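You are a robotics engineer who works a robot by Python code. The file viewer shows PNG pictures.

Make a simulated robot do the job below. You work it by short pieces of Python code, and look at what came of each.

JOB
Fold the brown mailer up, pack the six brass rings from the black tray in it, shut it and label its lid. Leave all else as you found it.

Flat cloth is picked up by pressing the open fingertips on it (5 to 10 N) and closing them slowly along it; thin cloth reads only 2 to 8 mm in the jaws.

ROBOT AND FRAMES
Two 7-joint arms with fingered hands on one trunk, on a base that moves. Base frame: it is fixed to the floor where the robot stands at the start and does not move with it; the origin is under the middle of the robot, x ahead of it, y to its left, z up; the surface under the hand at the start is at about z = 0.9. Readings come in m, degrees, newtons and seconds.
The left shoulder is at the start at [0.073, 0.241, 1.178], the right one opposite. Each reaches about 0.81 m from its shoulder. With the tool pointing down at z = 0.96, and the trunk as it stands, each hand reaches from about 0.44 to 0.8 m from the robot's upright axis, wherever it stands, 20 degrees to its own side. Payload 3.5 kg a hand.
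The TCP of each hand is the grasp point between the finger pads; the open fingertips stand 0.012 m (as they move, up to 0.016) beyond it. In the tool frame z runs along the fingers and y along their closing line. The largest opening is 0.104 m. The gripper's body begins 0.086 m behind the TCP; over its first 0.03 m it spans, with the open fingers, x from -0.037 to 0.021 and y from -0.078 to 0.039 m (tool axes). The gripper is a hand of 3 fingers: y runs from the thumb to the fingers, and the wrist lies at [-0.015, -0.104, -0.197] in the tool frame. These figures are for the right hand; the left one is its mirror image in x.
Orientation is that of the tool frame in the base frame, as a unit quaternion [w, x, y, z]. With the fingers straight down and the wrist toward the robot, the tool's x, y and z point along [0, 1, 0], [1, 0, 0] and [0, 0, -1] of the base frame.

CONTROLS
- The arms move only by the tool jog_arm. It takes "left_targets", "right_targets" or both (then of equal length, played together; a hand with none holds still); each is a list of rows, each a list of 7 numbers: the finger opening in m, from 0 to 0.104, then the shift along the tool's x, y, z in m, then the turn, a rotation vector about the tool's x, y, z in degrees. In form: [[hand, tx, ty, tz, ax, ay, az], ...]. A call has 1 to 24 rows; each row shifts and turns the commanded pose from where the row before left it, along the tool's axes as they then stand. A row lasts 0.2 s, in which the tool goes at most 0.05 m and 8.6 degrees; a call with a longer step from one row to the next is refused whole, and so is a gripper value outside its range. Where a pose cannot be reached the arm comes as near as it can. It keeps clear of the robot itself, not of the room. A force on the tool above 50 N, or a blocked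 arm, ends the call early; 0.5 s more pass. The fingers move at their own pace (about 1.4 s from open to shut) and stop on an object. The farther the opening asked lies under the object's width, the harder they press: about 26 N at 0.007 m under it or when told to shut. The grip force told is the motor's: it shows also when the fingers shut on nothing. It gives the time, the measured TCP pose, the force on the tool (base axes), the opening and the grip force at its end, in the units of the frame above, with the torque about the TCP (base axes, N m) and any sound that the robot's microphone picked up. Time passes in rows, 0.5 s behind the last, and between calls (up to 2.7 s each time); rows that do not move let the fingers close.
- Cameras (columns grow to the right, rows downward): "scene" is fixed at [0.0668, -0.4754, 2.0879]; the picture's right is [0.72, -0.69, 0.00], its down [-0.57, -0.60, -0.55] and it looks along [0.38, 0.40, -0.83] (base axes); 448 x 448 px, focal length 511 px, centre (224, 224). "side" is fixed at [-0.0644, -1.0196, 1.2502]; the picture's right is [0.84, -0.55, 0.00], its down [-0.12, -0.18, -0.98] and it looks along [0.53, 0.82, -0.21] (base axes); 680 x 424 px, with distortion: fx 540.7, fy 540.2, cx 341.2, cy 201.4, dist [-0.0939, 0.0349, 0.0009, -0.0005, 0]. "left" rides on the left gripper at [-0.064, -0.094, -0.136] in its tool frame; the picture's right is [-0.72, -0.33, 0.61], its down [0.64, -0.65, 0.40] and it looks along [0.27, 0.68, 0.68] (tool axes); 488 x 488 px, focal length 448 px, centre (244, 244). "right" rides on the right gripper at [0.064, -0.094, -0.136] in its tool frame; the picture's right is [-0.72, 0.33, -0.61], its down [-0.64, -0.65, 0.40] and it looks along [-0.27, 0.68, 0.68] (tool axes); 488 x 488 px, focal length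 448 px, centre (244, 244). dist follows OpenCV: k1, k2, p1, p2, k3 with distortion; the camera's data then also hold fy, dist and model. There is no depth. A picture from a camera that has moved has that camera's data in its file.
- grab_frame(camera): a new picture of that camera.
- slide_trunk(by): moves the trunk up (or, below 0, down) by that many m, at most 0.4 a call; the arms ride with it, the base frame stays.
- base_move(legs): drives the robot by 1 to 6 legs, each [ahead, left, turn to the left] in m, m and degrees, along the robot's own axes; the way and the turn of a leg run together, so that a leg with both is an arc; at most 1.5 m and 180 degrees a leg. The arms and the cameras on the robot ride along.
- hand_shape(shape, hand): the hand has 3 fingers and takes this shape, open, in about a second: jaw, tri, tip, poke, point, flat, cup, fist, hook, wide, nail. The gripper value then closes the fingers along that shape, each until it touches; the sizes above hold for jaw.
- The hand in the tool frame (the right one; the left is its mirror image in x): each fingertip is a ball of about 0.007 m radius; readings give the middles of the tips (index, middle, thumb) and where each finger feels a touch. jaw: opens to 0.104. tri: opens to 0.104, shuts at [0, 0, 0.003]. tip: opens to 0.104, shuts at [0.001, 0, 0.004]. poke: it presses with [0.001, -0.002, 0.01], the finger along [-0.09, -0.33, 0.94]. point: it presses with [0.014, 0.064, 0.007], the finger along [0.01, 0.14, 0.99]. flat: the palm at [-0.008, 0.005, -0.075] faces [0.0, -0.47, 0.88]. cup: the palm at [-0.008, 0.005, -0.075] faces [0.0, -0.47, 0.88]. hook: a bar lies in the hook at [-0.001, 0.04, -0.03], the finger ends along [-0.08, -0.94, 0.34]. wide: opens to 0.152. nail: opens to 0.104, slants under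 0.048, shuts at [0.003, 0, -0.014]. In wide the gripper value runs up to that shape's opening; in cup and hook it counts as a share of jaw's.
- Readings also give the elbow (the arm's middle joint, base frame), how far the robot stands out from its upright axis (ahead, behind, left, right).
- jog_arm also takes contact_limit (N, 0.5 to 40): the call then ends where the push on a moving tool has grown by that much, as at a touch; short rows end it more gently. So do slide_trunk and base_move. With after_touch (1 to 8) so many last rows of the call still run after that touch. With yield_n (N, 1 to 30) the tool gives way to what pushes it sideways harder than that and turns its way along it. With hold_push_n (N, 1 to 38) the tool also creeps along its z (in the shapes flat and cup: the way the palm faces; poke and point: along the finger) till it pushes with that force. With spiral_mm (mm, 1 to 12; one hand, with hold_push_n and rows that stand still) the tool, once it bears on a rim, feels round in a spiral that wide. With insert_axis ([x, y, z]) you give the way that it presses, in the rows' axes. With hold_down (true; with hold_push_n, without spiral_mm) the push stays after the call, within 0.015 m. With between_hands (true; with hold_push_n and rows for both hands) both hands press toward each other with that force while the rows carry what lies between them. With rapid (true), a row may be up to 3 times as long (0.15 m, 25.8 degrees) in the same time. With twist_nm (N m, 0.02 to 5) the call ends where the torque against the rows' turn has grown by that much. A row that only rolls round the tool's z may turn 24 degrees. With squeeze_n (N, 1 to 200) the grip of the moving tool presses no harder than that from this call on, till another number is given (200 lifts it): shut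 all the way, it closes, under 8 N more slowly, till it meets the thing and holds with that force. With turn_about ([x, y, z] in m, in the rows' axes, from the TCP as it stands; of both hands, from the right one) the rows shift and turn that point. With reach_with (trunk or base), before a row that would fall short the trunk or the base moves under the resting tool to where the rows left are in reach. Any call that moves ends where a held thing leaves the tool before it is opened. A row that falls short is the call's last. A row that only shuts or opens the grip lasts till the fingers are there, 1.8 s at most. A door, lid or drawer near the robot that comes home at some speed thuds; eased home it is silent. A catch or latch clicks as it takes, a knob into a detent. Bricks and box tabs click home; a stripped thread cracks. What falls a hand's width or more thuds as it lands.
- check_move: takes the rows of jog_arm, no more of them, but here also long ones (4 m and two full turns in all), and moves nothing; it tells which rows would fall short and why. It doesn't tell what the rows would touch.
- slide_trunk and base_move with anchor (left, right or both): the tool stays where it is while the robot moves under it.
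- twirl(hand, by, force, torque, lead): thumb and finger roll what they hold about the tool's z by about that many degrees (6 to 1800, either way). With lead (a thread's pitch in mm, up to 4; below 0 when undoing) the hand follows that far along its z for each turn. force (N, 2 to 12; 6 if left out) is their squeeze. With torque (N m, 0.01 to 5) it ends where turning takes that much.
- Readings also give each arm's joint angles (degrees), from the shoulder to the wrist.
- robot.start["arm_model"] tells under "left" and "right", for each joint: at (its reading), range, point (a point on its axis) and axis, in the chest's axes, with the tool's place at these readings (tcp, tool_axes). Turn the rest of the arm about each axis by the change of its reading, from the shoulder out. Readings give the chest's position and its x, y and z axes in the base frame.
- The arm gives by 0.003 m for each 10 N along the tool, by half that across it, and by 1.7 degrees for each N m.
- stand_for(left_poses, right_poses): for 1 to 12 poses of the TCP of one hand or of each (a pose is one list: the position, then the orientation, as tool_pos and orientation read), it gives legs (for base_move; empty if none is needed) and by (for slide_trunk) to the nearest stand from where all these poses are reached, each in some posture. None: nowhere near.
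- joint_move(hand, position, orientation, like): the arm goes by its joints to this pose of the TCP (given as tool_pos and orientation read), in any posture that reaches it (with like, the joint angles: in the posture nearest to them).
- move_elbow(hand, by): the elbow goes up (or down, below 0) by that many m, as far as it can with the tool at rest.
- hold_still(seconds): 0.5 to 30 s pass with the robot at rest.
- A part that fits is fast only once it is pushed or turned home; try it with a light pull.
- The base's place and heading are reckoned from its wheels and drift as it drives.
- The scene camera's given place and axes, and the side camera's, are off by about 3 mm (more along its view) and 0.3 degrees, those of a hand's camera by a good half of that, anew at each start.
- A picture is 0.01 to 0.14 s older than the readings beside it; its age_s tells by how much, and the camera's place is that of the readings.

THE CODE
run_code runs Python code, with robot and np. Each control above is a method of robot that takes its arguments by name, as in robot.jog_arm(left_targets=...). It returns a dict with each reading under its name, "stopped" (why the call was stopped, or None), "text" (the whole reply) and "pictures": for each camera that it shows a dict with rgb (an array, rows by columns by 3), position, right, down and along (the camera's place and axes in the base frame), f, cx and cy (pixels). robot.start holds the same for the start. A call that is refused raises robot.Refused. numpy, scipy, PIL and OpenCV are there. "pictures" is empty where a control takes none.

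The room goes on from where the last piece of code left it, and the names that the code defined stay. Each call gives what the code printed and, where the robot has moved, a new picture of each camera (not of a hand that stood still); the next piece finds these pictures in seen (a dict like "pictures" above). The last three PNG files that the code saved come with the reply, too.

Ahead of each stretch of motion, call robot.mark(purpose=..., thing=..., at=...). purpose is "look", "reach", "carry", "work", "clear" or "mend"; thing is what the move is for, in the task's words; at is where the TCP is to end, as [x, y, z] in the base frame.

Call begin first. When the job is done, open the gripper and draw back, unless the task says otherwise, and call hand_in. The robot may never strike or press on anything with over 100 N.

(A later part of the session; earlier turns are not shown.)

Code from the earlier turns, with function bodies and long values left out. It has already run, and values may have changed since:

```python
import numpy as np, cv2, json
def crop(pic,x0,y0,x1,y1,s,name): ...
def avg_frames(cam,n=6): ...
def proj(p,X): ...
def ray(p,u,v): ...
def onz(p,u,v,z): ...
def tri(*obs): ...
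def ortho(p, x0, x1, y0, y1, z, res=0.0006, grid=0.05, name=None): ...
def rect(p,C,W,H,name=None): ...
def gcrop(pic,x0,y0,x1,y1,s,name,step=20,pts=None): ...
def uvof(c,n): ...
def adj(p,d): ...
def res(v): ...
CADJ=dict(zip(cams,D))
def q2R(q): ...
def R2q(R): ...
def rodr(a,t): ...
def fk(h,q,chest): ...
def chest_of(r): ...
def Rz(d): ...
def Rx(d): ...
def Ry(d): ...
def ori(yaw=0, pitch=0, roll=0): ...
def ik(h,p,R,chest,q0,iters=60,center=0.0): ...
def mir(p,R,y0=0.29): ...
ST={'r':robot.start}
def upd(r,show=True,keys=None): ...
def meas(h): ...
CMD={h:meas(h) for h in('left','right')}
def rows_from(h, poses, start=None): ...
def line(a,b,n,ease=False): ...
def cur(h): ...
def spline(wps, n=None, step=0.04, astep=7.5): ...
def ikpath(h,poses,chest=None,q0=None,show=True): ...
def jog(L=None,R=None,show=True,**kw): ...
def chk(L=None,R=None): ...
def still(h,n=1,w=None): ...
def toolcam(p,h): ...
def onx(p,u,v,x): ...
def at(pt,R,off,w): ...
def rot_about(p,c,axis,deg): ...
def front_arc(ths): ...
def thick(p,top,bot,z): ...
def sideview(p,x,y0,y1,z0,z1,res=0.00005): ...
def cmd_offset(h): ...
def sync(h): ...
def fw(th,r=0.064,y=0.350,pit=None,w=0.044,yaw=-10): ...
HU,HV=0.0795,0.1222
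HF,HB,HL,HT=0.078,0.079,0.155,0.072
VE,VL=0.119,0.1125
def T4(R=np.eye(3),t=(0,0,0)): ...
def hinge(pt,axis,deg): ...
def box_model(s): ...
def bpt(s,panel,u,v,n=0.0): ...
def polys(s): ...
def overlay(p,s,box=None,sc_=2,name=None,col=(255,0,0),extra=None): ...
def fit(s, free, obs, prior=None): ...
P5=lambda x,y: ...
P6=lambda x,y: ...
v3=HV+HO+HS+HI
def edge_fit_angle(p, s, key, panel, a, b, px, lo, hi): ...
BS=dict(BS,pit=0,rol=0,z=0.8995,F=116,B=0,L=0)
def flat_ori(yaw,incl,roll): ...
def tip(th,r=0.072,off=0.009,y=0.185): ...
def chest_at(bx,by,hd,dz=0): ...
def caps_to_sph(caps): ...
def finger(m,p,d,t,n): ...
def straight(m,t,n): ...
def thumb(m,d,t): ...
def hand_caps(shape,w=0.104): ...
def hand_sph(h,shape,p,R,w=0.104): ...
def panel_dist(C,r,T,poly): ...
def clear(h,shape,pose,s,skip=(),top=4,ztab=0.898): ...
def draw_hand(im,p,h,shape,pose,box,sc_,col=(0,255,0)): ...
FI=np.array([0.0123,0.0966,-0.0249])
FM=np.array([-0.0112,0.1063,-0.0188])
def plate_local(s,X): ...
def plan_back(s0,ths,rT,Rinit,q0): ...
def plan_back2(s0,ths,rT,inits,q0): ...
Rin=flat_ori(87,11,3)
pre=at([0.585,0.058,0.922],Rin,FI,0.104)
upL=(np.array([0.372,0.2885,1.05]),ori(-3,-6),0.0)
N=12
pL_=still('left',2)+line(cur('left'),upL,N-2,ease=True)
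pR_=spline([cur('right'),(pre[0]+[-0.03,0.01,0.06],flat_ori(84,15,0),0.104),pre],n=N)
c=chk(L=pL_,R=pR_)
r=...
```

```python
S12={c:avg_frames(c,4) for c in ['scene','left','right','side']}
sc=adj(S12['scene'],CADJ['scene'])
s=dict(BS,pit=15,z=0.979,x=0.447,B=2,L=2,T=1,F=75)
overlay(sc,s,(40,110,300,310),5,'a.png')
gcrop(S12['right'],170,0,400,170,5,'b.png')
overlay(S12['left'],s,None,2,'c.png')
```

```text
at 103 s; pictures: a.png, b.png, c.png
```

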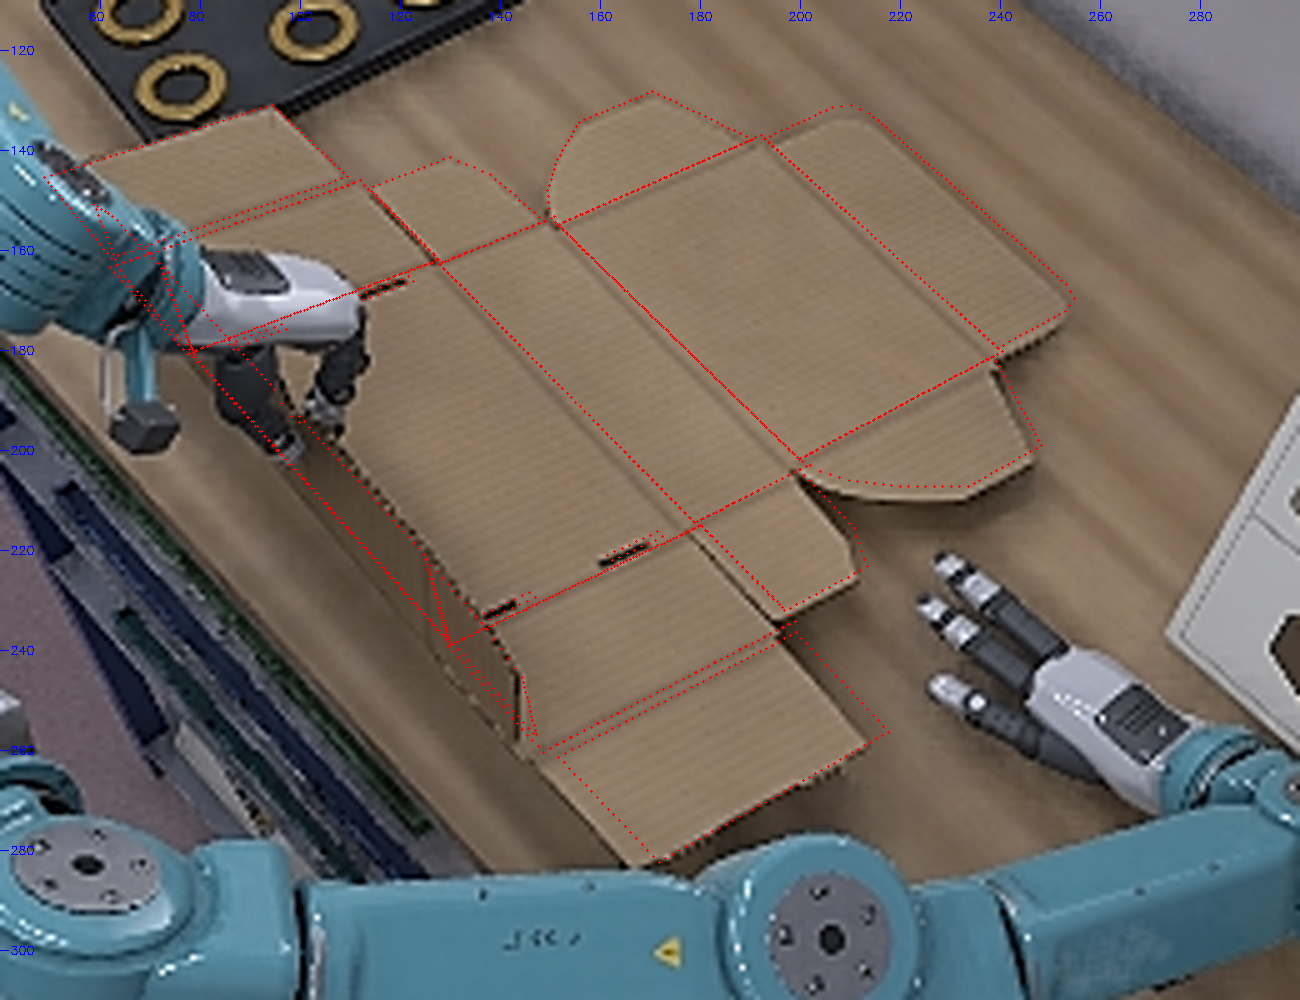

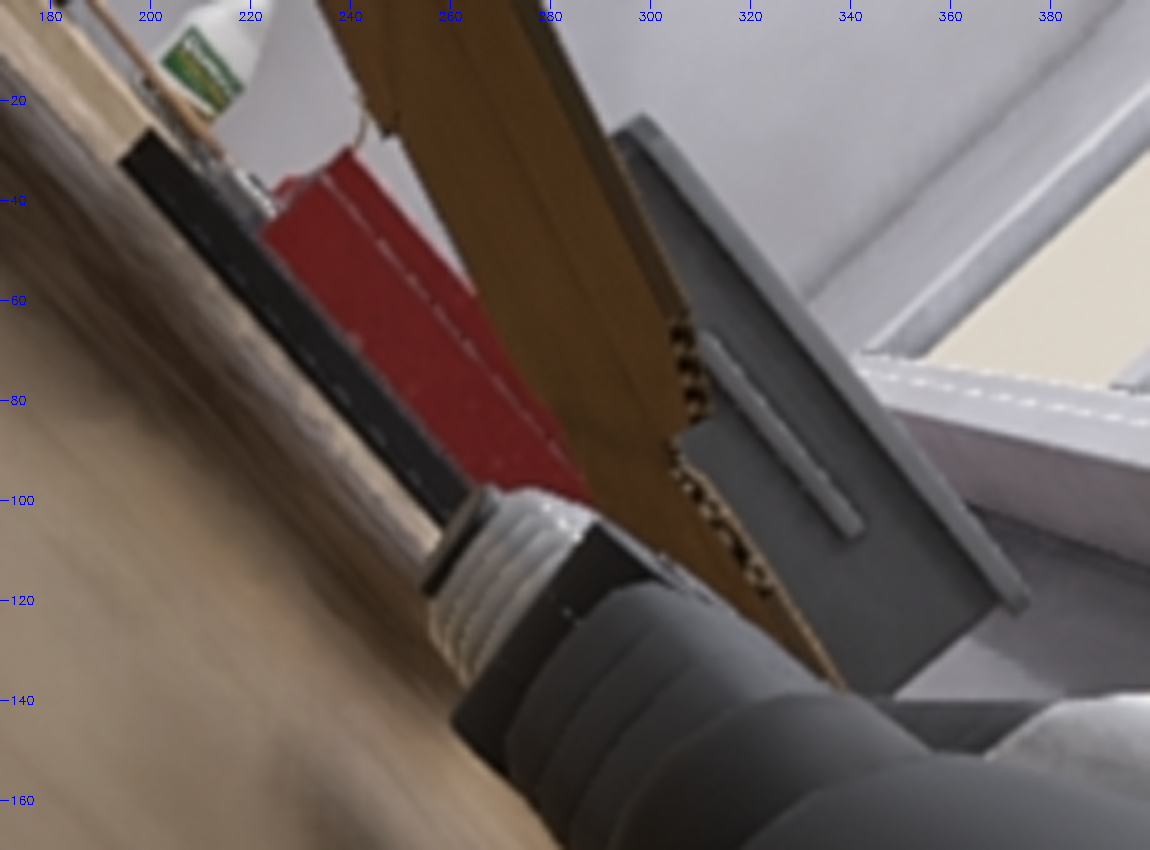

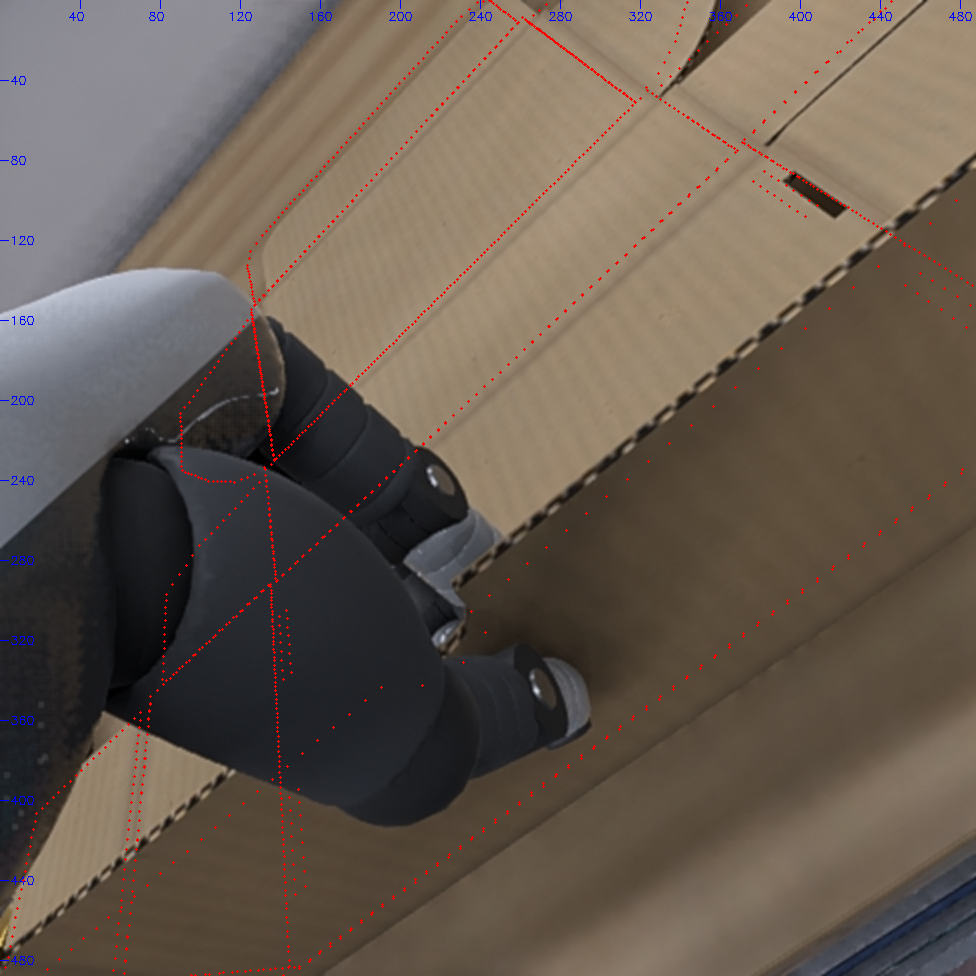

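```python
Pc=lambda x,y:(40+x/5,110+y/5); pl=S12['left']
hh=HU+HB
obs=[(sc,'floor',HU,HV,*Pc(433,262)),(sc,'floor',HU,-HV,*Pc(688,531)),(sc,'iR',0.074,-v3,*Pc(868,743)),(sc,'iL',0.074,v3,*Pc(272,106)),(sc,'L',hh,-VL,*Pc(791,468)),(sc,'L',hh,VL,*Pc(554,226)),
(sc,'L',hh+HL,-VL,*Pc(993,364)),(sc,'L',hh+HL,VL,*Pc(757,143)),(sc,'dR',hh+0.123,-VL-0.0685,*Pc(1036,460)),(sc,'dR',hh+0.066,-VL-0.0685,*Pc(968,498)),(sc,'eBR',HU+0.059,-VE-0.075,*Pc(857,576)),
(pl,'floor',HU,-HV+0.002,383,72),(pl,'L',hh,-VL,330,48),(pl,'F',-HU-HF,-0.011,228,291),(pl,'floor',0.058,-0.116,394,88),(pl,'floor',0.025,-0.116,421,106),(S12['right'],'iR',0.074,-v3,309,82)]
s=fit(s,['x','y','z','yaw','pit','rol','F','B','L','oR','iR'],obs,prior={'oR':(0,3),'iR':(0,3)})
for n,a in dict(hingeR=('L',hh,-VL),ear=('eBR',HU+0.059,-VE-0.075),dust=('dR',hh+0.066,-VL-0.0685),backR=('floor',HU,-HV),front=('floor',-HU,0),tuck=('T',hh+HL+HT,0)).items(): print(n,bpt(s,*a))
SL=s
ins=at([0.584,0.178,0.9175],flat_ori(86,11,3),FI,0.104)
for t in(0.3,0.6,0.8,1.0):
    pz=line(cur('right'),ins,10)[int(t*10)-1]; print(t,clear('right','flat',pz,s))
print(plate_local(s,ins[0]+ins[1]@FI),plate_local(s,ins[0]+ins[1]@FM))
```

```text
{'x': 0.4795, 'y': 0.2844, 'z': 0.9793, 'yaw': 0.4641, 'pit': 53.5015, 'rol': 5.2878, 'F': -17.5941, 'B': 80.3518, 'L': -41.0462, 'oR': 19.482, 'iR': 1.5689} res [  3.9   6.9   3.4   8.9  15.4 -10.3   4.5   3.9   0.5  -1.1   0.1  -3.2   0.4   0.4   0.3  -2.1  -0.6   0.5  -1.5   0.4   0.6   2.6   9.4  42.6
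  -8.9   0.6   1.   -0.9  -3.2  25.7 -24.7  -0.7  -0.1  -1.7   6.5   0.5]
hingeR [0.5889 0.1661 0.9452]
ear [0.5649 0.0866 0.9316]
dust [0.6482 0.0945 0.9251]
backR [0.5187 0.163  0.9087]
front [0.4322 0.284  1.0432]
tuck [0.8163 0.2666 0.8965]
0.3 [(7, 'iR', 'th3'), (7, 'table', 'cam'), (11, 'eBR', 'i3'), (12, 'dR', 'm3')]
0.6 [(-3, 'eBR', 'th3'), (3, 'dR', 'm2'), (5, 'table', 'cam'), (8, 'iR', 'th1')]
0.8 [(-4, 'eBR', 'th2'), (0, 'dR', 'm2'), (4, 'table', 'cam'), (10, 'iR', 'th1')]
1.0 [(-5, 'eBR', 'i1'), (-4, 'dR', 'm1'), (4, 'table', 'cam'), (6, 'L', 'm2')]
[ 0.062  -0.1025 -0.0218] [ 0.0829 -0.0908 -0.0324]
at 103 s; pictures: none, as the robot has not moved
```

```python
s=dict(BS,pit=15,z=0.977,x=0.445,B=2,L=2,T=1,F=78,yaw=-3.3)
o2=[o for o in obs if o[1]!='F']
s=fit(s,['x','y','z','yaw','pit','rol','B','L','oR'],o2[:-1],prior={'oR':(0,3),'B':(2,2),'L':(2,2)})
print(proj(S12['right'],bpt(s,'iR',0.074,-v3)),proj(S12['right'],bpt(s,'iR',0.056,-v3)))
for n,a in dict(hingeR=('L',hh,-VL),ear=('eBR',HU+0.059,-VE-0.075),dust=('dR',hh+0.066,-VL-0.0685),backR=('floor',HU,-HV),front=('floor',-HU,0),tuck=('T',hh+HL+HT,0)).items(): print(n,bpt(s,*a))
SL=s
ins=at([0.582,0.178,0.9195],flat_ori(86,11,3),FI,0.104)
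for t in(0.3,0.6,0.8,1.0):
    pz=line(cur('right'),ins,10)[int(t*10)-1]; print(t,clear('right','flat',pz,s))
print(plate_local(s,ins[0]+ins[1]@FI),plate_local(s,ins[0]+ins[1]@FM))
overlay(S12['right'],s,(170,0,400,170),5,'b.png')
```

```text
{'x': 0.4377, 'y': 0.285, 'z': 0.984, 'yaw': -3.9012, 'pit': 15.0152, 'rol': 0.1928, 'B': 1.9025, 'L': 2.5867, 'oR': 1.5339} res [-0.6  0.7 -0.3  1.6  1.2  0.5 -0.5 -0.1 -0.2  0.9 -0.1  1.   1.2  0.2  0.9 -0.2 -0.   0.2 -1.6  0.9 -0.3  1.3  0.1  0.2 -1.6 -0.3 -0.7 -0.6  0.1
  0.3  0.5 -0.   0.3]
[ 259.3851 -170.7013] [ 227.2387 -249.1138]
hingeR [0.5833 0.1623 0.9451]
ear [0.5583 0.0824 0.9494]
dust [0.6433 0.0896 0.9328]
backR [0.5059 0.1579 0.963 ]
front [0.3611 0.2903 1.0046]
tuck [0.8139 0.2593 0.9053]
0.3 [(7, 'table', 'cam'), (10, 'dR', 'm3'), (22, 'eBR', 'i3'), (50, 'L', 'm3')]
0.6 [(3, 'dR', 'm2'), (7, 'table', 'cam'), (13, 'eBR', 'i2'), (19, 'L', 'm3')]
0.8 [(-2, 'dR', 'm1'), (6, 'table', 'cam'), (7, 'eBR', 'i1'), (9, 'L', 'm3')]
1.0 [(-6, 'dR', 'm1'), (2, 'eBR', 'i1'), (4, 'L', 'm2'), (6, 'table', 'cam')]
[ 0.0825 -0.097  -0.0243] [ 0.1052 -0.0854 -0.0184]
at 103 s; pictures: b.png
```

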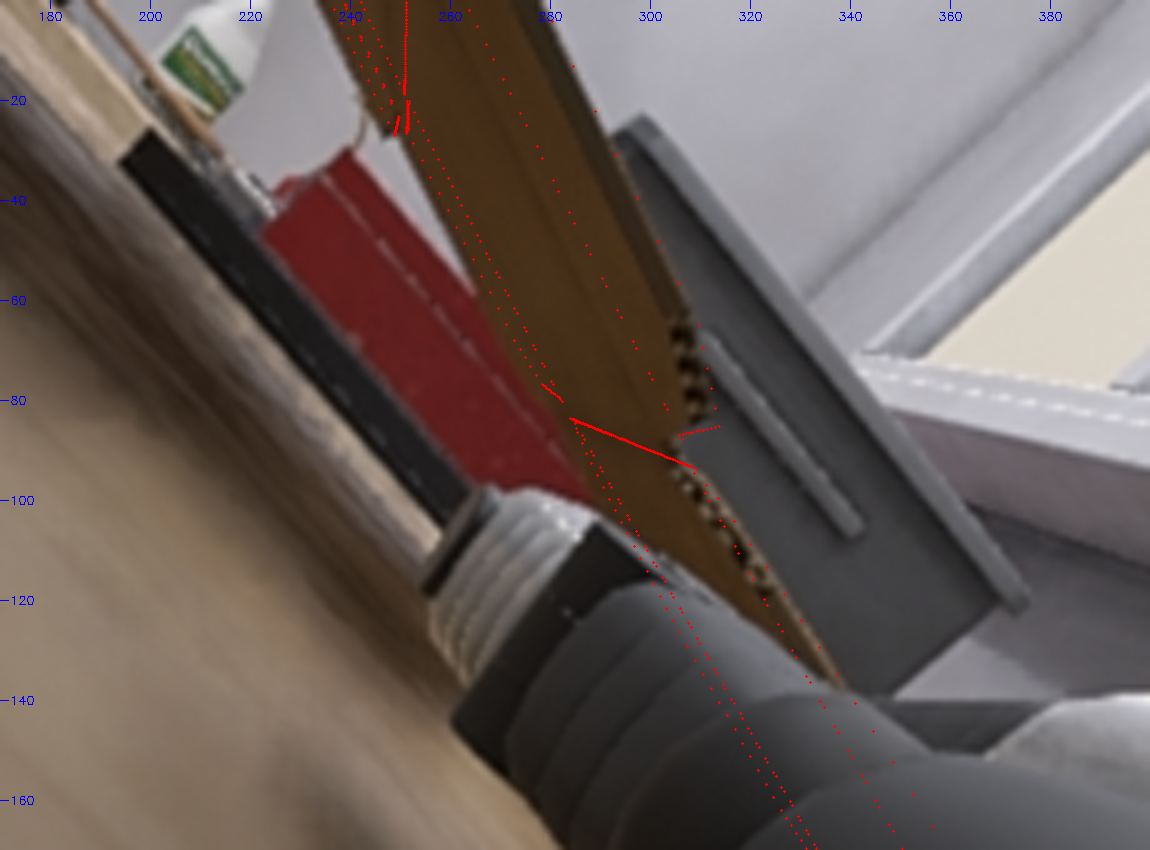

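```python
sync('left');sync('right')
ins=at([0.574,0.178,0.9185],flat_ori(86,11,3),FI,0.104)
dnL=(np.array([0.3455,0.2885,0.9515]),ori(-3,3),0.0)
pR_=line(cur('right'),ins,6,ease=True)+[ins]*7
pL_=still('left',5)+line(cur('left'),dnL,8,ease=True)
print(clear('right','flat',ins,SL))
c=chk(L=pL_,R=pR_)
if 'every row' in c['text']:
    robot.mark(purpose='reach',thing='rear wall of the brown mailer (fingers under it)',at=ins[0].tolist())
    r=jog(L=pL_+pL_[-1:]*2,R=pR_+pR_[-1:]*2)
S13={c:avg_frames(c,3) for c in ['scene','left','right','side']}
sc=adj(S13['scene'],CADJ['scene'])
s=dict(BS,pit=-6,z=0.909,x=0.431,B=0,L=0,T=0,F=86,yaw=-3.9)
overlay(sc,s,(40,110,300,310),5,'a.png'); overlay(S13['left'],s,None,2,'c.png')
```

```text
[(-2, 'dR', 'm1'), (-1, 'eBR', 'i1'), (5, 'table', 'cam'), (6, 'L', 'm2')]
every row is in reach
t 106.1 stopped None
  left [0.3464, 0.289, 0.9513] F [-0.1, -0.1, 0.3] w 0.0004 25.9 q [100, 4, -99, 128, 48, -96, 110]
  right [0.584, 0.1059, 0.8507] F [-0.4, 0.2, -0.1] w 0.0 0.0 q [48, 47, -39, 61, 125, -70, -93]
  extra {'left_mean force': [0.33, 0.02, 0.32], 'left_touch': [None, None, [-0.0006, -0.0227, -0.0224]], 'right_mean force': [0.26, -0.15, -0.71], "left joints allow a turn about the tool's z of": [260.0, -70.0], "right joints allow a turn about the tool's z of": [50.0, -50.0]}
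   left meas-cmd mm [ 0.9  0.5 -0.2] deg [-0.2  0.2 -0. ] tips [[-0.0056, -0.0044, 0.0008], [0.0112, 0.0018, 0.003], [0.002, 0.0001, -0.0009]]
   right meas-cmd mm [-1.4  1.1  0.1] deg [ 0.1  0.  -0. ] tips [[0.0113, 0.0935, -0.0206], [-0.0109, 0.1063, -0.0205], [0.0406, 0.0567, -0.0469]]
at 106 s; pictures: scene, right, left, side, a.png, c.png
```

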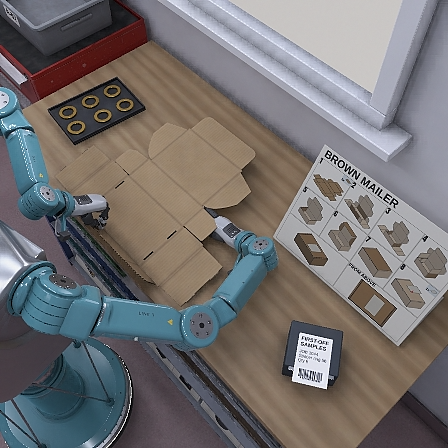

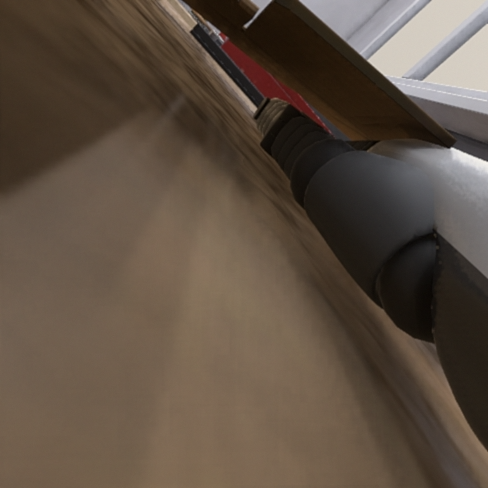

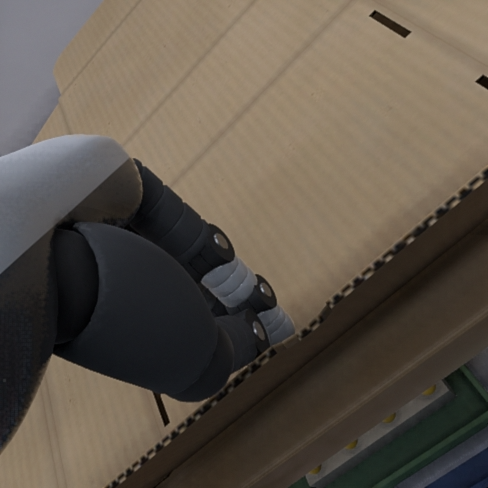

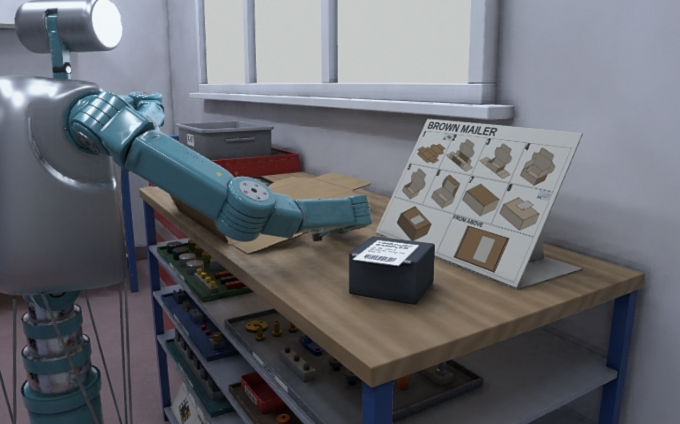

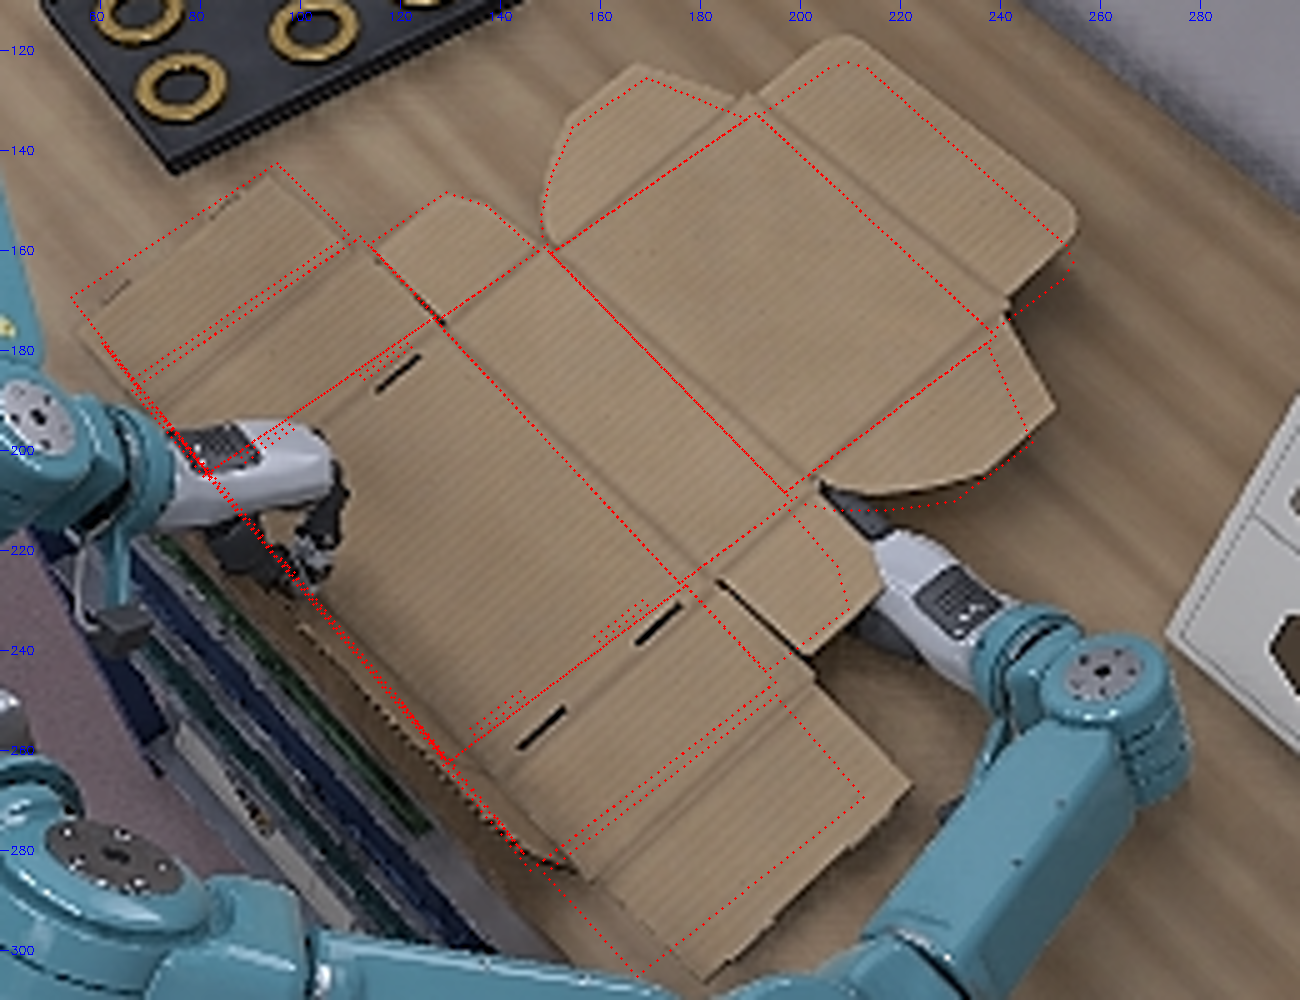

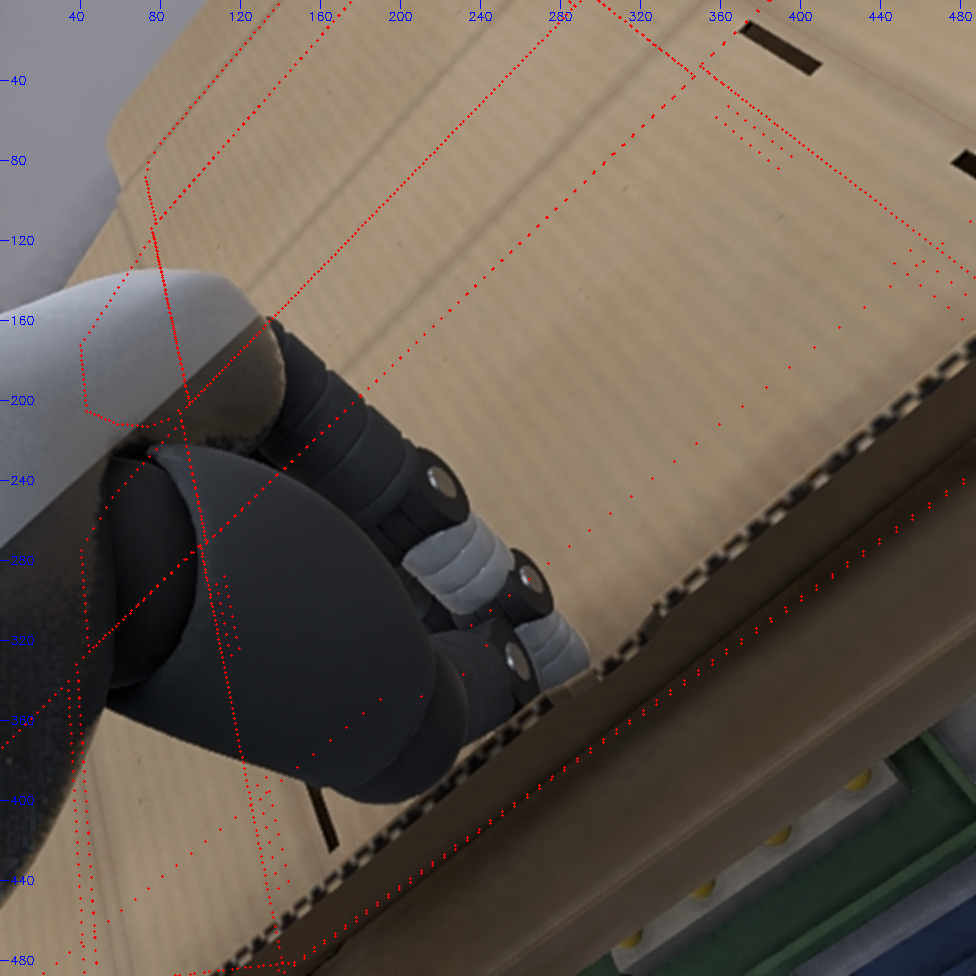

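```python
print(ST['r']['text'][:900])
pl=S13['left']
obs=[(sc,'floor',HU,HV,*Pc(444,323)),(sc,'floor',HU,-HV,*Pc(717,580)),(sc,'iR',0.074,-v3,*Pc(913,785)),(sc,'iR',-0.074,-v3,*Pc(705,980)),(sc,'iL',-0.074,v3,*Pc(77,331)),(sc,'L',hh,-VL,*Pc(821,481)),
(sc,'L',hh+HL,-VL,*Pc(1003,311)),(sc,'L',hh+HL,VL,*Pc(748,95)),(sc,'dR',hh+0.123,-VL-0.0685,*Pc(1055,407)),(sc,'dL',hh+0.123,VL+0.0685,*Pc(638,65)),(sc,'eBR',HU+0.059,-VE-0.075,*Pc(884,582)),
(sc,'floor',-0.058,-0.116,*Pc(519,748)),(sc,'floor',0.025,0.116,*Pc(377,392)),
(pl,'floor',0.058,-0.116,372,13),(pl,'floor',0.025,-0.116,408,35),(pl,'floor',-0.025,-0.116,478,78),(pl,'floor',-0.025,0.116,157,394),(pl,'floor',-0.058,0.116,167,425)]
s=dict(BS,pit=-8,z=0.915,x=0.445,y=0.28,B=0,L=0,T=0,F=70,yaw=-3.9)
s=fit(s,['x','y','z','yaw','pit','rol','B','L','oR','oL','eBR'],obs,prior={'oR':(0,3),'oL':(0,3),'B':(0,3),'L':(0,2),'eBR':(3,4)})
e=edge_fit_angle(pl,s,'F','F',(-HU-HF,-0.05,-0.0012),(-HU-HF,0.05,-0.0012),[(480,176),(340,297),(130,471)],40,120); print(e); s['F']=e[1]
for n,a in dict(hingeR=('L',hh,-VL),backR=('floor',HU,-HV),backL=('floor',HU,HV),frontR=('floor',-HU,-HV),frontL=('floor',-HU,HV),top=('F',-HU-HF,0)).items(): print(n,bpt(s,*a))
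p,R=meas('right'); print(plate_local(s,p+R@FI),plate_local(s,p+R@FM),clear('right','flat',(p,R,0.104),s))
SM=s
overlay(sc,s,(40,110,300,310),4,'a.png'); overlay(S13['left'],s,None,2,'c.png')
```

```text
time_s: 106.1
left_tool_pos: [0.3464, 0.289, 0.9513]
left_orientation: [0.019, 0.725, 0.688, 0.016]
left_wrist_force: [-0.1, -0.1, 0.3]
left_mean force: [0.33, 0.02, 0.32]
left_torque: [-0.02, 0.04, 0.0]
left_gripper_width: 0.0004
left_finger_force: 25.9
left_shape: jaw
left_fingertips: [[-0.0056, -0.0044, 0.0008], [0.0112, 0.0018, 0.003], [0.002, 0.0001, -0.0009]]
left_touch: [-, -, [-0.0006, -0.0227, -0.0224]]
left_joint angles: [100.1, 3.9, -98.8, 128.1, 48.4, -95.9, 110.1]
left_elbow: [0.3112, 0.5754, 1.185]
right_tool_pos: [0.584, 0.1059, 0.8507]
right_orientation: [0.032, 0.023, 0.967, 0.25]
right_wrist_force: [-0.4, 0.2, -0.1]
right_mean force: [0.26, -0.15, -0.71]
right_torque: [0.04, 0.01, 0.01]
right_gripper_width: 0.0
right_finger_force: 0.0
right_shape: flat
right_fingertips: [[0.0113, 0.0935, -0.0206], [-0.0109, 0.1063, -0.0205], [0.0406, 0.0567, -0.0469]]
right_joint angles
{'x': 0.432, 'y': 0.2657, 'z': 0.9151, 'yaw': -0.4102, 'pit': -10.2714, 'rol': -0.4949, 'B': -0.8628, 'L': -0.3742, 'oR': 0.6729, 'oL': 0.9205, 'eBR': 5.7003} res [ -1.    1.4  -0.7   1.2  -0.2   0.   -1.1   1.1  -0.8   1.   -2.5   0.1   1.2  -1.1  -0.1  -0.1  -0.1   1.   -0.6   0.3  -0.8   1.4  -0.8   0.5
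  -0.7   0.9  -1.1   0.3   0.1   0.6  -0.2  -0.7  -3.1 -20.1   5.7  -0.3   0.2   0.3  -0.3  -0.2   0.7]
(np.float64(1.2325710305239015), np.float64(75.75))
hingeR [0.5872 0.152  0.9431]
backR [0.5092 0.1429 0.9303]
backL [0.5113 0.3873 0.9282]
frontR [0.3528 0.144  0.9019]
frontL [0.3549 0.3884 0.8999]
top [0.3228 0.2671 0.9712]
[ 0.0604 -0.0854 -0.0202] [ 0.0843 -0.0752 -0.0235] [(-6, 'eBR', 'palm'), (1, 'dR', 'm1'), (2, 'B', 'i1'), (4, 'table', 'cam')]
at 106 s; pictures: a.png, c.png
```

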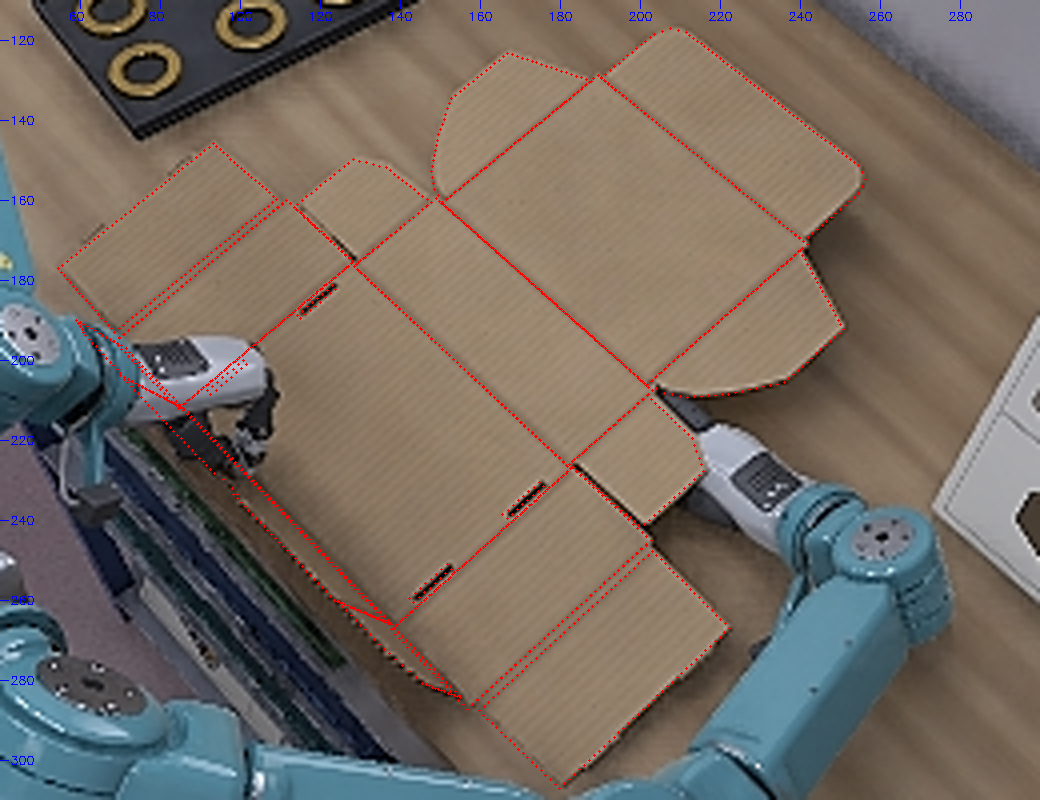

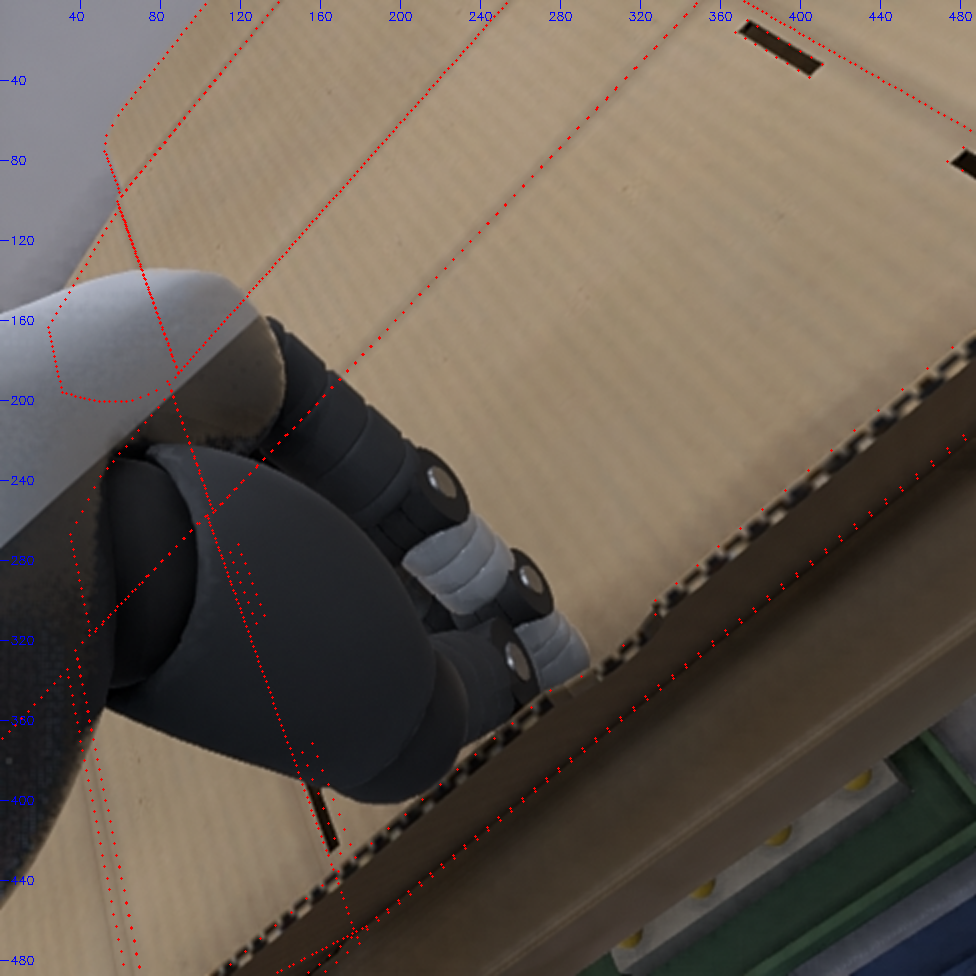

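```python
sync('left')
Rh=ori(-4,-4)
p0,R0=CMD['left']
top=(np.array([0.356,0.270,0.998]),ori(-4,-1),0.104)
hold=(np.array([0.357,0.262,0.930]),Rh,0.104)
path=[(p0+[0.006,-0.002,0.022],R0,0.01),(p0+[0.009,-0.006,0.044],ori(-3,1),0.03),(top[0]+[0,0.006,0.002],top[1],0.104),(top[0]+[0,0.002,0.002],top[1],0.104),top,(top[0]+[0,-0.002,-0.004],top[1],0.104)]+line(top,hold,4,ease=True)
print(clear('left','jaw',hold,dict(SM,F=82)), clear('left','jaw',(hold[0]-[0,0,0.016],Rh,0.104),dict(SM,pit=0,rol=0,z=0.9,x=0.4335,F=82,B=135),skip=('floor',)))
c=chk(L=path)
if 'every row' in c['text']:
    robot.mark(purpose='mend',thing='brown mailer (hold its floor down)',at=[0.357,0.262,0.914])
    r=jog(L=path)
```

```text
[(3, 'floor', 'm3'), (15, 'F', 'th1'), (17, 'table', 'i3'), (80, 'B', 'm2')] [(-28, 'T', 'j6'), (1, 'table', 'i3'), (3, 'L', 'm1'), (16, 'F', 'th1')]
every row is in reach
t 108.6 stopped None
  left [0.3566, 0.2623, 0.9294] F [0.1, -0.5, 1.4] w 0.1027 0.1 q [97, 0, -98, 117, 53, -91, 103]
  right [0.5839, 0.1059, 0.8508] F [-0.1, -0.8, -2.2] w 0.0 0.1 q [48, 47, -39, 61, 125, -70, -93]
  extra {'left_touch': [None, [0.0079, 0.0621, 0.0107], None], 'right_touch': [None, [-0.0097, 0.0708, -0.0653], None], "left joints allow a turn about the tool's z of": [200.0, -80.0]}
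   left meas-cmd mm [-0.4  0.3 -0.6] deg [ 0.2 -0.1  0. ] tips [[-0.0059, 0.0548, 0.0043], [0.0116, 0.0604, 0.0032], [0.0, -0.0598, 0.0021]]
at 109 s; pictures: scene, left, side
```

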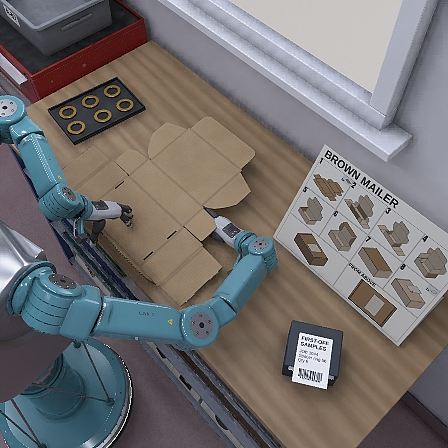

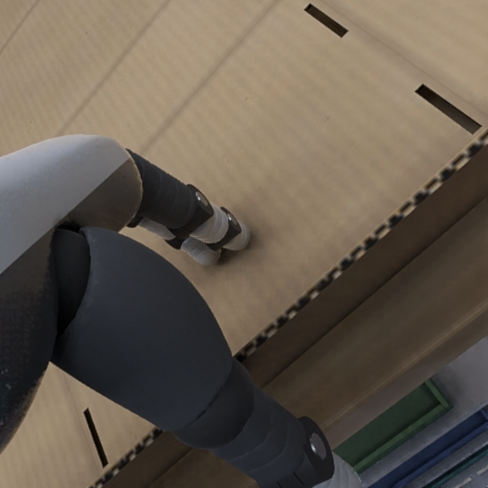

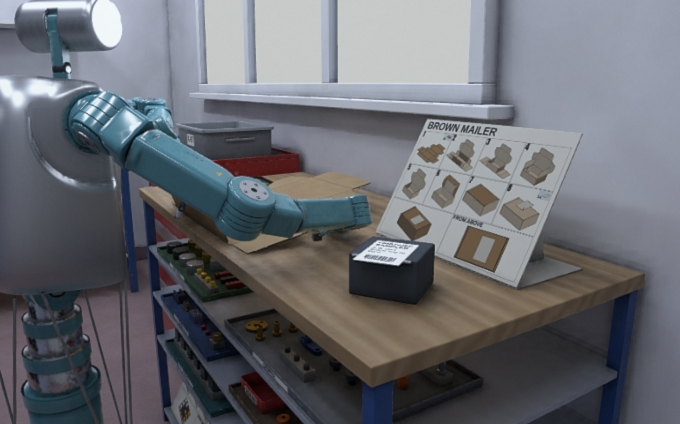

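```python
LM=np.array([0.0116,0.0604,0.0032])
p,R=meas('left'); c0=p+R@LM; print(c0)
SB=dict(SM,pit=0,rol=0,z=0.9,x=0.4335,F=82,B=0,L=0,eBR=0,oR=0,oL=0)
for pit in(-4,2,6,10,14):
    ps=at([c0[0],c0[1],0.9075],ori(-4,pit),LM,0.104)
    q,e,m,pts=ik('left',ps[0],ps[1],chest_of(ST['r']),ST['r']['left_joint angles'],40,0.1)
    print(pit,clear('left','jaw',ps,dict(SB,B=136),skip=('floor',)),round(m),np.round(Rz(-12)@(pts[5]-[-0.0084,0.2706,0]),3),robot.check_move(left_targets=rows_from('left',line(cur('left'),ps,3)))['text'].split('\n')[0])
SBr=dict(SB,z=0.902)
ths=[30,40,50,62,76,90,105,120,130,138]
inits=[flat_ori(y,i,ro) for y,i,ro in zip([88,89,90,92,93,94,95,96,97,97],[11,13,14,16,18,20,21,22,22,22],[14,27,38,48,57,64,72,78,82,85])]
PB=plan_back2(SBr,ths,[0.070,0.068,0.067,0.066,0.065,0.065,0.065,0.065,0.065,0.065],inits,ST['r']['right_joint angles'])
```

```text
[0.4173 0.2697 0.9221]
-4 [(-31, 'T', 'j6'), (0, 'L', 'm1'), (2, 'table', 'i3'), (17, 'F', 'th1')] 23 [ 0.272 -0.045  1.119] every row is in reach
2 [(-10, 'T', 'j6'), (2, 'table', 'i3'), (8, 'L', 'm1'), (14, 'F', 'palm')] 22 [ 0.252 -0.039  1.102] every row is in reach
6 [(2, 'table', 'i3'), (6, 'T', 'j6'), (7, 'F', 'palm'), (14, 'L', 'm1')] 20 [ 0.239 -0.035  1.09 ] every row is in reach
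10 [(1, 'F', 'palm'), (1, 'table', 'i3'), (21, 'L', 'm1'), (23, 'T', 'j6')] 17 [ 0.228 -0.032  1.076] left hand would fall short: row 3 (row 3: the arm would meet the robot's body; short by 0.007 m and 3.0 degrees; the last pose is in reach with the trunk moved by 0.05 m; with reach_with the robot looks for a place from which the rows are in reach)
14 [(-6, 'F', 'palm'), (1, 'table', 'i3'), (26, 'L', 'm1'), (37, 'B', 'm2')] 13 [ 0.217 -0.029  1.062] left hand would fall short: row 3 (row 3: the arm would meet the robot's body; short by 0.012 m and 6.0 degrees; the last pose is in reach with the trunk moved by 0.1 m; with reach_with the robot looks for a place from which the rows are in reach)
30 c 11.6 ear 9 dust 6 idx [ 0.071 -0.101 -0.009] mid [ 0.088 -0.084 -0.018] dir [-0.25  0.94 -0.21] x [-0.96 -0.28 -0.1 ] m 1 [  78   25  -36    3  102 -104 -123] wr [ 0.65 -0.08  1.  ] [(-1, 'B', 'i2'), (0, 'L', 'i2'), (0, 'dR', 'i1')]
40 c 6.5 ear 3 dust 3 idx [ 0.069 -0.101 -0.009] mid [ 0.087 -0.083 -0.015] dir [-0.23  0.95 -0.21] x [-0.9  -0.29 -0.33] m 9 [  74   27  -27   11   98 -101 -131] wr [ 0.65 -0.08  1.01] [(-1, 'B', 'i2'), (0, 'L', 'i2'), (0, 'dR', 'i1')]
50 c 3.5 ear 1 dust 0 idx [ 0.069 -0.1   -0.009] mid [ 0.088 -0.082 -0.013] dir [-0.19  0.96 -0.21] x [-0.79 -0.27 -0.55] m 22 [  59   35  -22   44  106  -93 -127] wr [ 0.63 -0.08  1.02] [(-1, 'B', 'i2'), (0, 'dR', 'i1'), (0, 'eBR', 'i2')]
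62 c 1.5 ear 1 dust 0 idx [ 0.066 -0.099 -0.009] mid [ 0.085 -0.082 -0.013] dir [-0.16  0.96 -0.21] x [-0.66 -0.26 -0.7 ] m 27 [  50   37  -15   59  107  -88 -130] wr [ 0.61 -0.08  1.03] [(0, 'B', 'i2'), (0, 'eBR', 'i2'), (3, 'L', 'i2')]
76 c 0.5 ear 0 dust 0 idx [ 0.065 -0.099 -0.009] mid [ 0.083 -0.081 -0.014] dir [-0.12  0.95 -0.29] x [-0.53 -0.31 -0.79] m 31 [  44   41  -12   74  105  -84 -129] wr [ 0.58 -0.08  1.06] [(0, 'B', 'i2'), (0, 'eBR', 'i2'), (2, 'dR', 'i1')]
90 c 0.0 ear 1 dust 0 idx [ 0.065 -0.099 -0.008] mid [ 0.082 -0.08  -0.016] dir [-0.08  0.94 -0.34] x [-0.41 -0.34 -0.85] m 35 [  38   44   -8   86  103  -80 -130] wr [ 0.55 -0.07  1.08] [(0, 'B', 'i2'), (0, 'eBR', 'th3'), (3, 'L', 'i2')]
105 c 0.0 ear 0 dust 0 idx [ 0.065 -0.099 -0.008] mid [ 0.081 -0.08  -0.017] dir [-0.08  0.93 -0.36] x [-0.28 -0.37 -0.89] m 36 [  34   44   -4   92  102  -79 -135] wr [ 0.53 -0.07  1.09] [(0, 'B', 'i3'), (0, 'eBR', 'th3'), (4, 'L', 'i2')]
120 c 0.0 ear 0 dust 0 idx [ 0.065 -0.099 -0.008] mid [ 0.079 -0.079 -0.018] dir [-0.1   0.92 -0.37] x [-0.17 -0.39 -0.91] m 33 [  30   43   -1   97  102  -79 -139] wr [ 0.51 -0.07  1.09] [(0, 'B', 'i3'), (1, 'eBR', 'th3'), (6, 'L', 'i2')]
130 c 0.0 ear 0 dust 0 idx [ 0.065 -0.099 -0.008] mid [ 0.079 -0.08  -0.019] dir [-0.11  0.92 -0.37] x [-0.09 -0.39 -0.92] m 29 [  28   42    1   98  102  -80 -143] wr [ 0.51 -0.07  1.08] [(0, 'B', 'i3'), (1, 'eBR', 'th3'), (8, 'L', 'i2')]
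138 c 0.0 ear 0 dust 0 idx [ 0.065 -0.099 -0.008] mid [ 0.078 -0.08  -0.02 ] dir [-0.11  0.92 -0.38] x [-0.04 -0.38 -0.92] m 26 [  25   41    3  100  102  -80 -146] wr [ 0.5  -0.07  1.08] [(0, 'B', 'i3'), (0, 'eBR', 'th3'), (8, 'L', 'i3')]
at 109 s; pictures: scene, side
```

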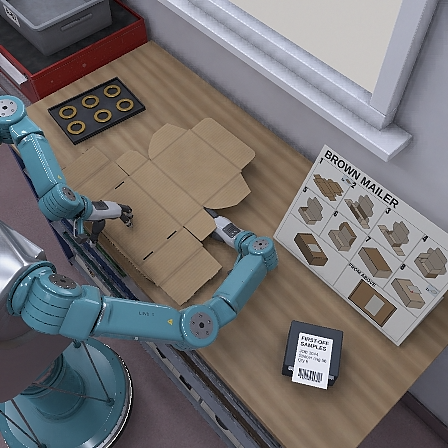

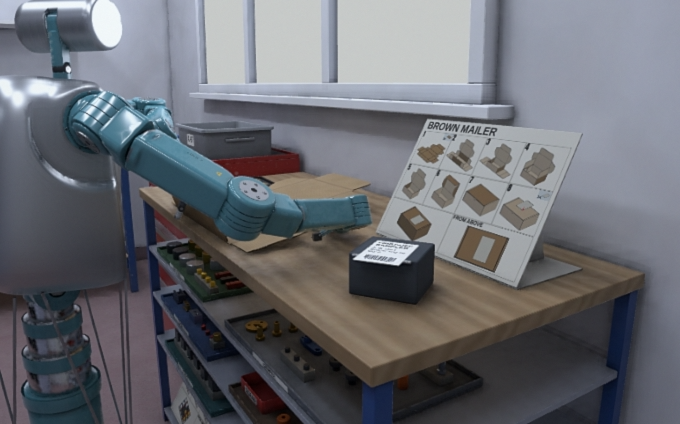

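```python
sync('left');sync('right')
ps=at([c0[0]+0.001,c0[1],0.909],ori(-4,4),LM,0.104)
pR1=(CMD['right'][0]+[0.002,-0.010,0.004],CMD['right'][1],0.104)
robot.mark(purpose='work',thing='brown mailer (hold its floor down)',at=ps[0].tolist())
r=jog(L=line(cur('left'),ps,5),R=line(cur('right'),pR1,5))
if not r['stopped']:
    sync('left')
    r=jog(L=still('left',6),hold_push_n=22,hold_down=True)
S14={c:avg_frames(c,3) for c in ['scene','left','right']}
sc=adj(S14['scene'],CADJ['scene'])
s=dict(SB,B=28)
overlay(sc,s,(40,90,300,310),4,'a.png'); overlay(S14['left'],s,None,2,'c.png')
```

```text
t 110.2 stopped None
  left [0.3582, 0.2624, 0.9131] F [-4.0, 1.1, 11.9] w 0.1024 0.2 q [96, -2, -105, 122, 41, -94, 111]
  right [0.5867, 0.0954, 0.855] F [0.4, 0.4, -4.2] w 0.0 0.0 q [49, 48, -39, 60, 125, -72, -93]
  extra {'left_touch': [None, [0.0115, 0.0615, 0.0103], None], 'right_touch': [None, [-0.0087, 0.0809, -0.0649], None], "left joints allow a turn about the tool's z of": [70.0, -80.0], "right joints allow a turn about the tool's z of": [50.0, -50.0]}
   left meas-cmd mm [1.  0.  5.1] deg [-0.3 -1.3 -0.1] tips [[-0.0059, 0.0548, 0.0043], [0.0119, 0.0583, 0.004], [0.0, -0.0598, 0.0021]]
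   right meas-cmd mm [-0.5  0.6  1.1] deg [-0.2 -0.1 -0.1] tips [[0.0107, 0.0943, -0.0217], [-0.0113, 0.1057, -0.0228], [0.0406, 0.0567, -0.0469]]
t 111.9 stopped None
  left [0.3579, 0.2612, 0.9074] F [-6.9, 1.7, 18.4] w 0.1028 0.0 q [96, -2, -106, 121, 39, -94, 112]
  right [0.5867, 0.0954, 0.8545] F [2.9, -0.9, -6.7] w 0.0 0.1 q [49, 48, -39, 60, 125, -72, -93]
  extra {'left_mean force': [-5.91, 1.25, 16.93], 'left_still pressing with': 22, 'left_touch': [None, [0.0101, 0.0617, 0.0104], None], 'right_mean force': [1.84, -0.73, -6.05], 'right_touch': [None, [-0.007, 0.0769, -0.0595], [0.0501, 0.0616, -0.0479]], "left joints allow a turn about the tool's z of": [70.0, -80.0]}
   left meas-cmd mm [ 0.7 -1.1 -0.4] deg [ 0.3 -1.1  0.1] tips [[-0.0059, 0.0548, 0.0043], [0.0113, 0.0597, 0.0042], [0.0, -0.0598, 0.0021]]
   (cmd reset to measured)
at 112 s; pictures: scene, right, left, side, a.png, c.png
```

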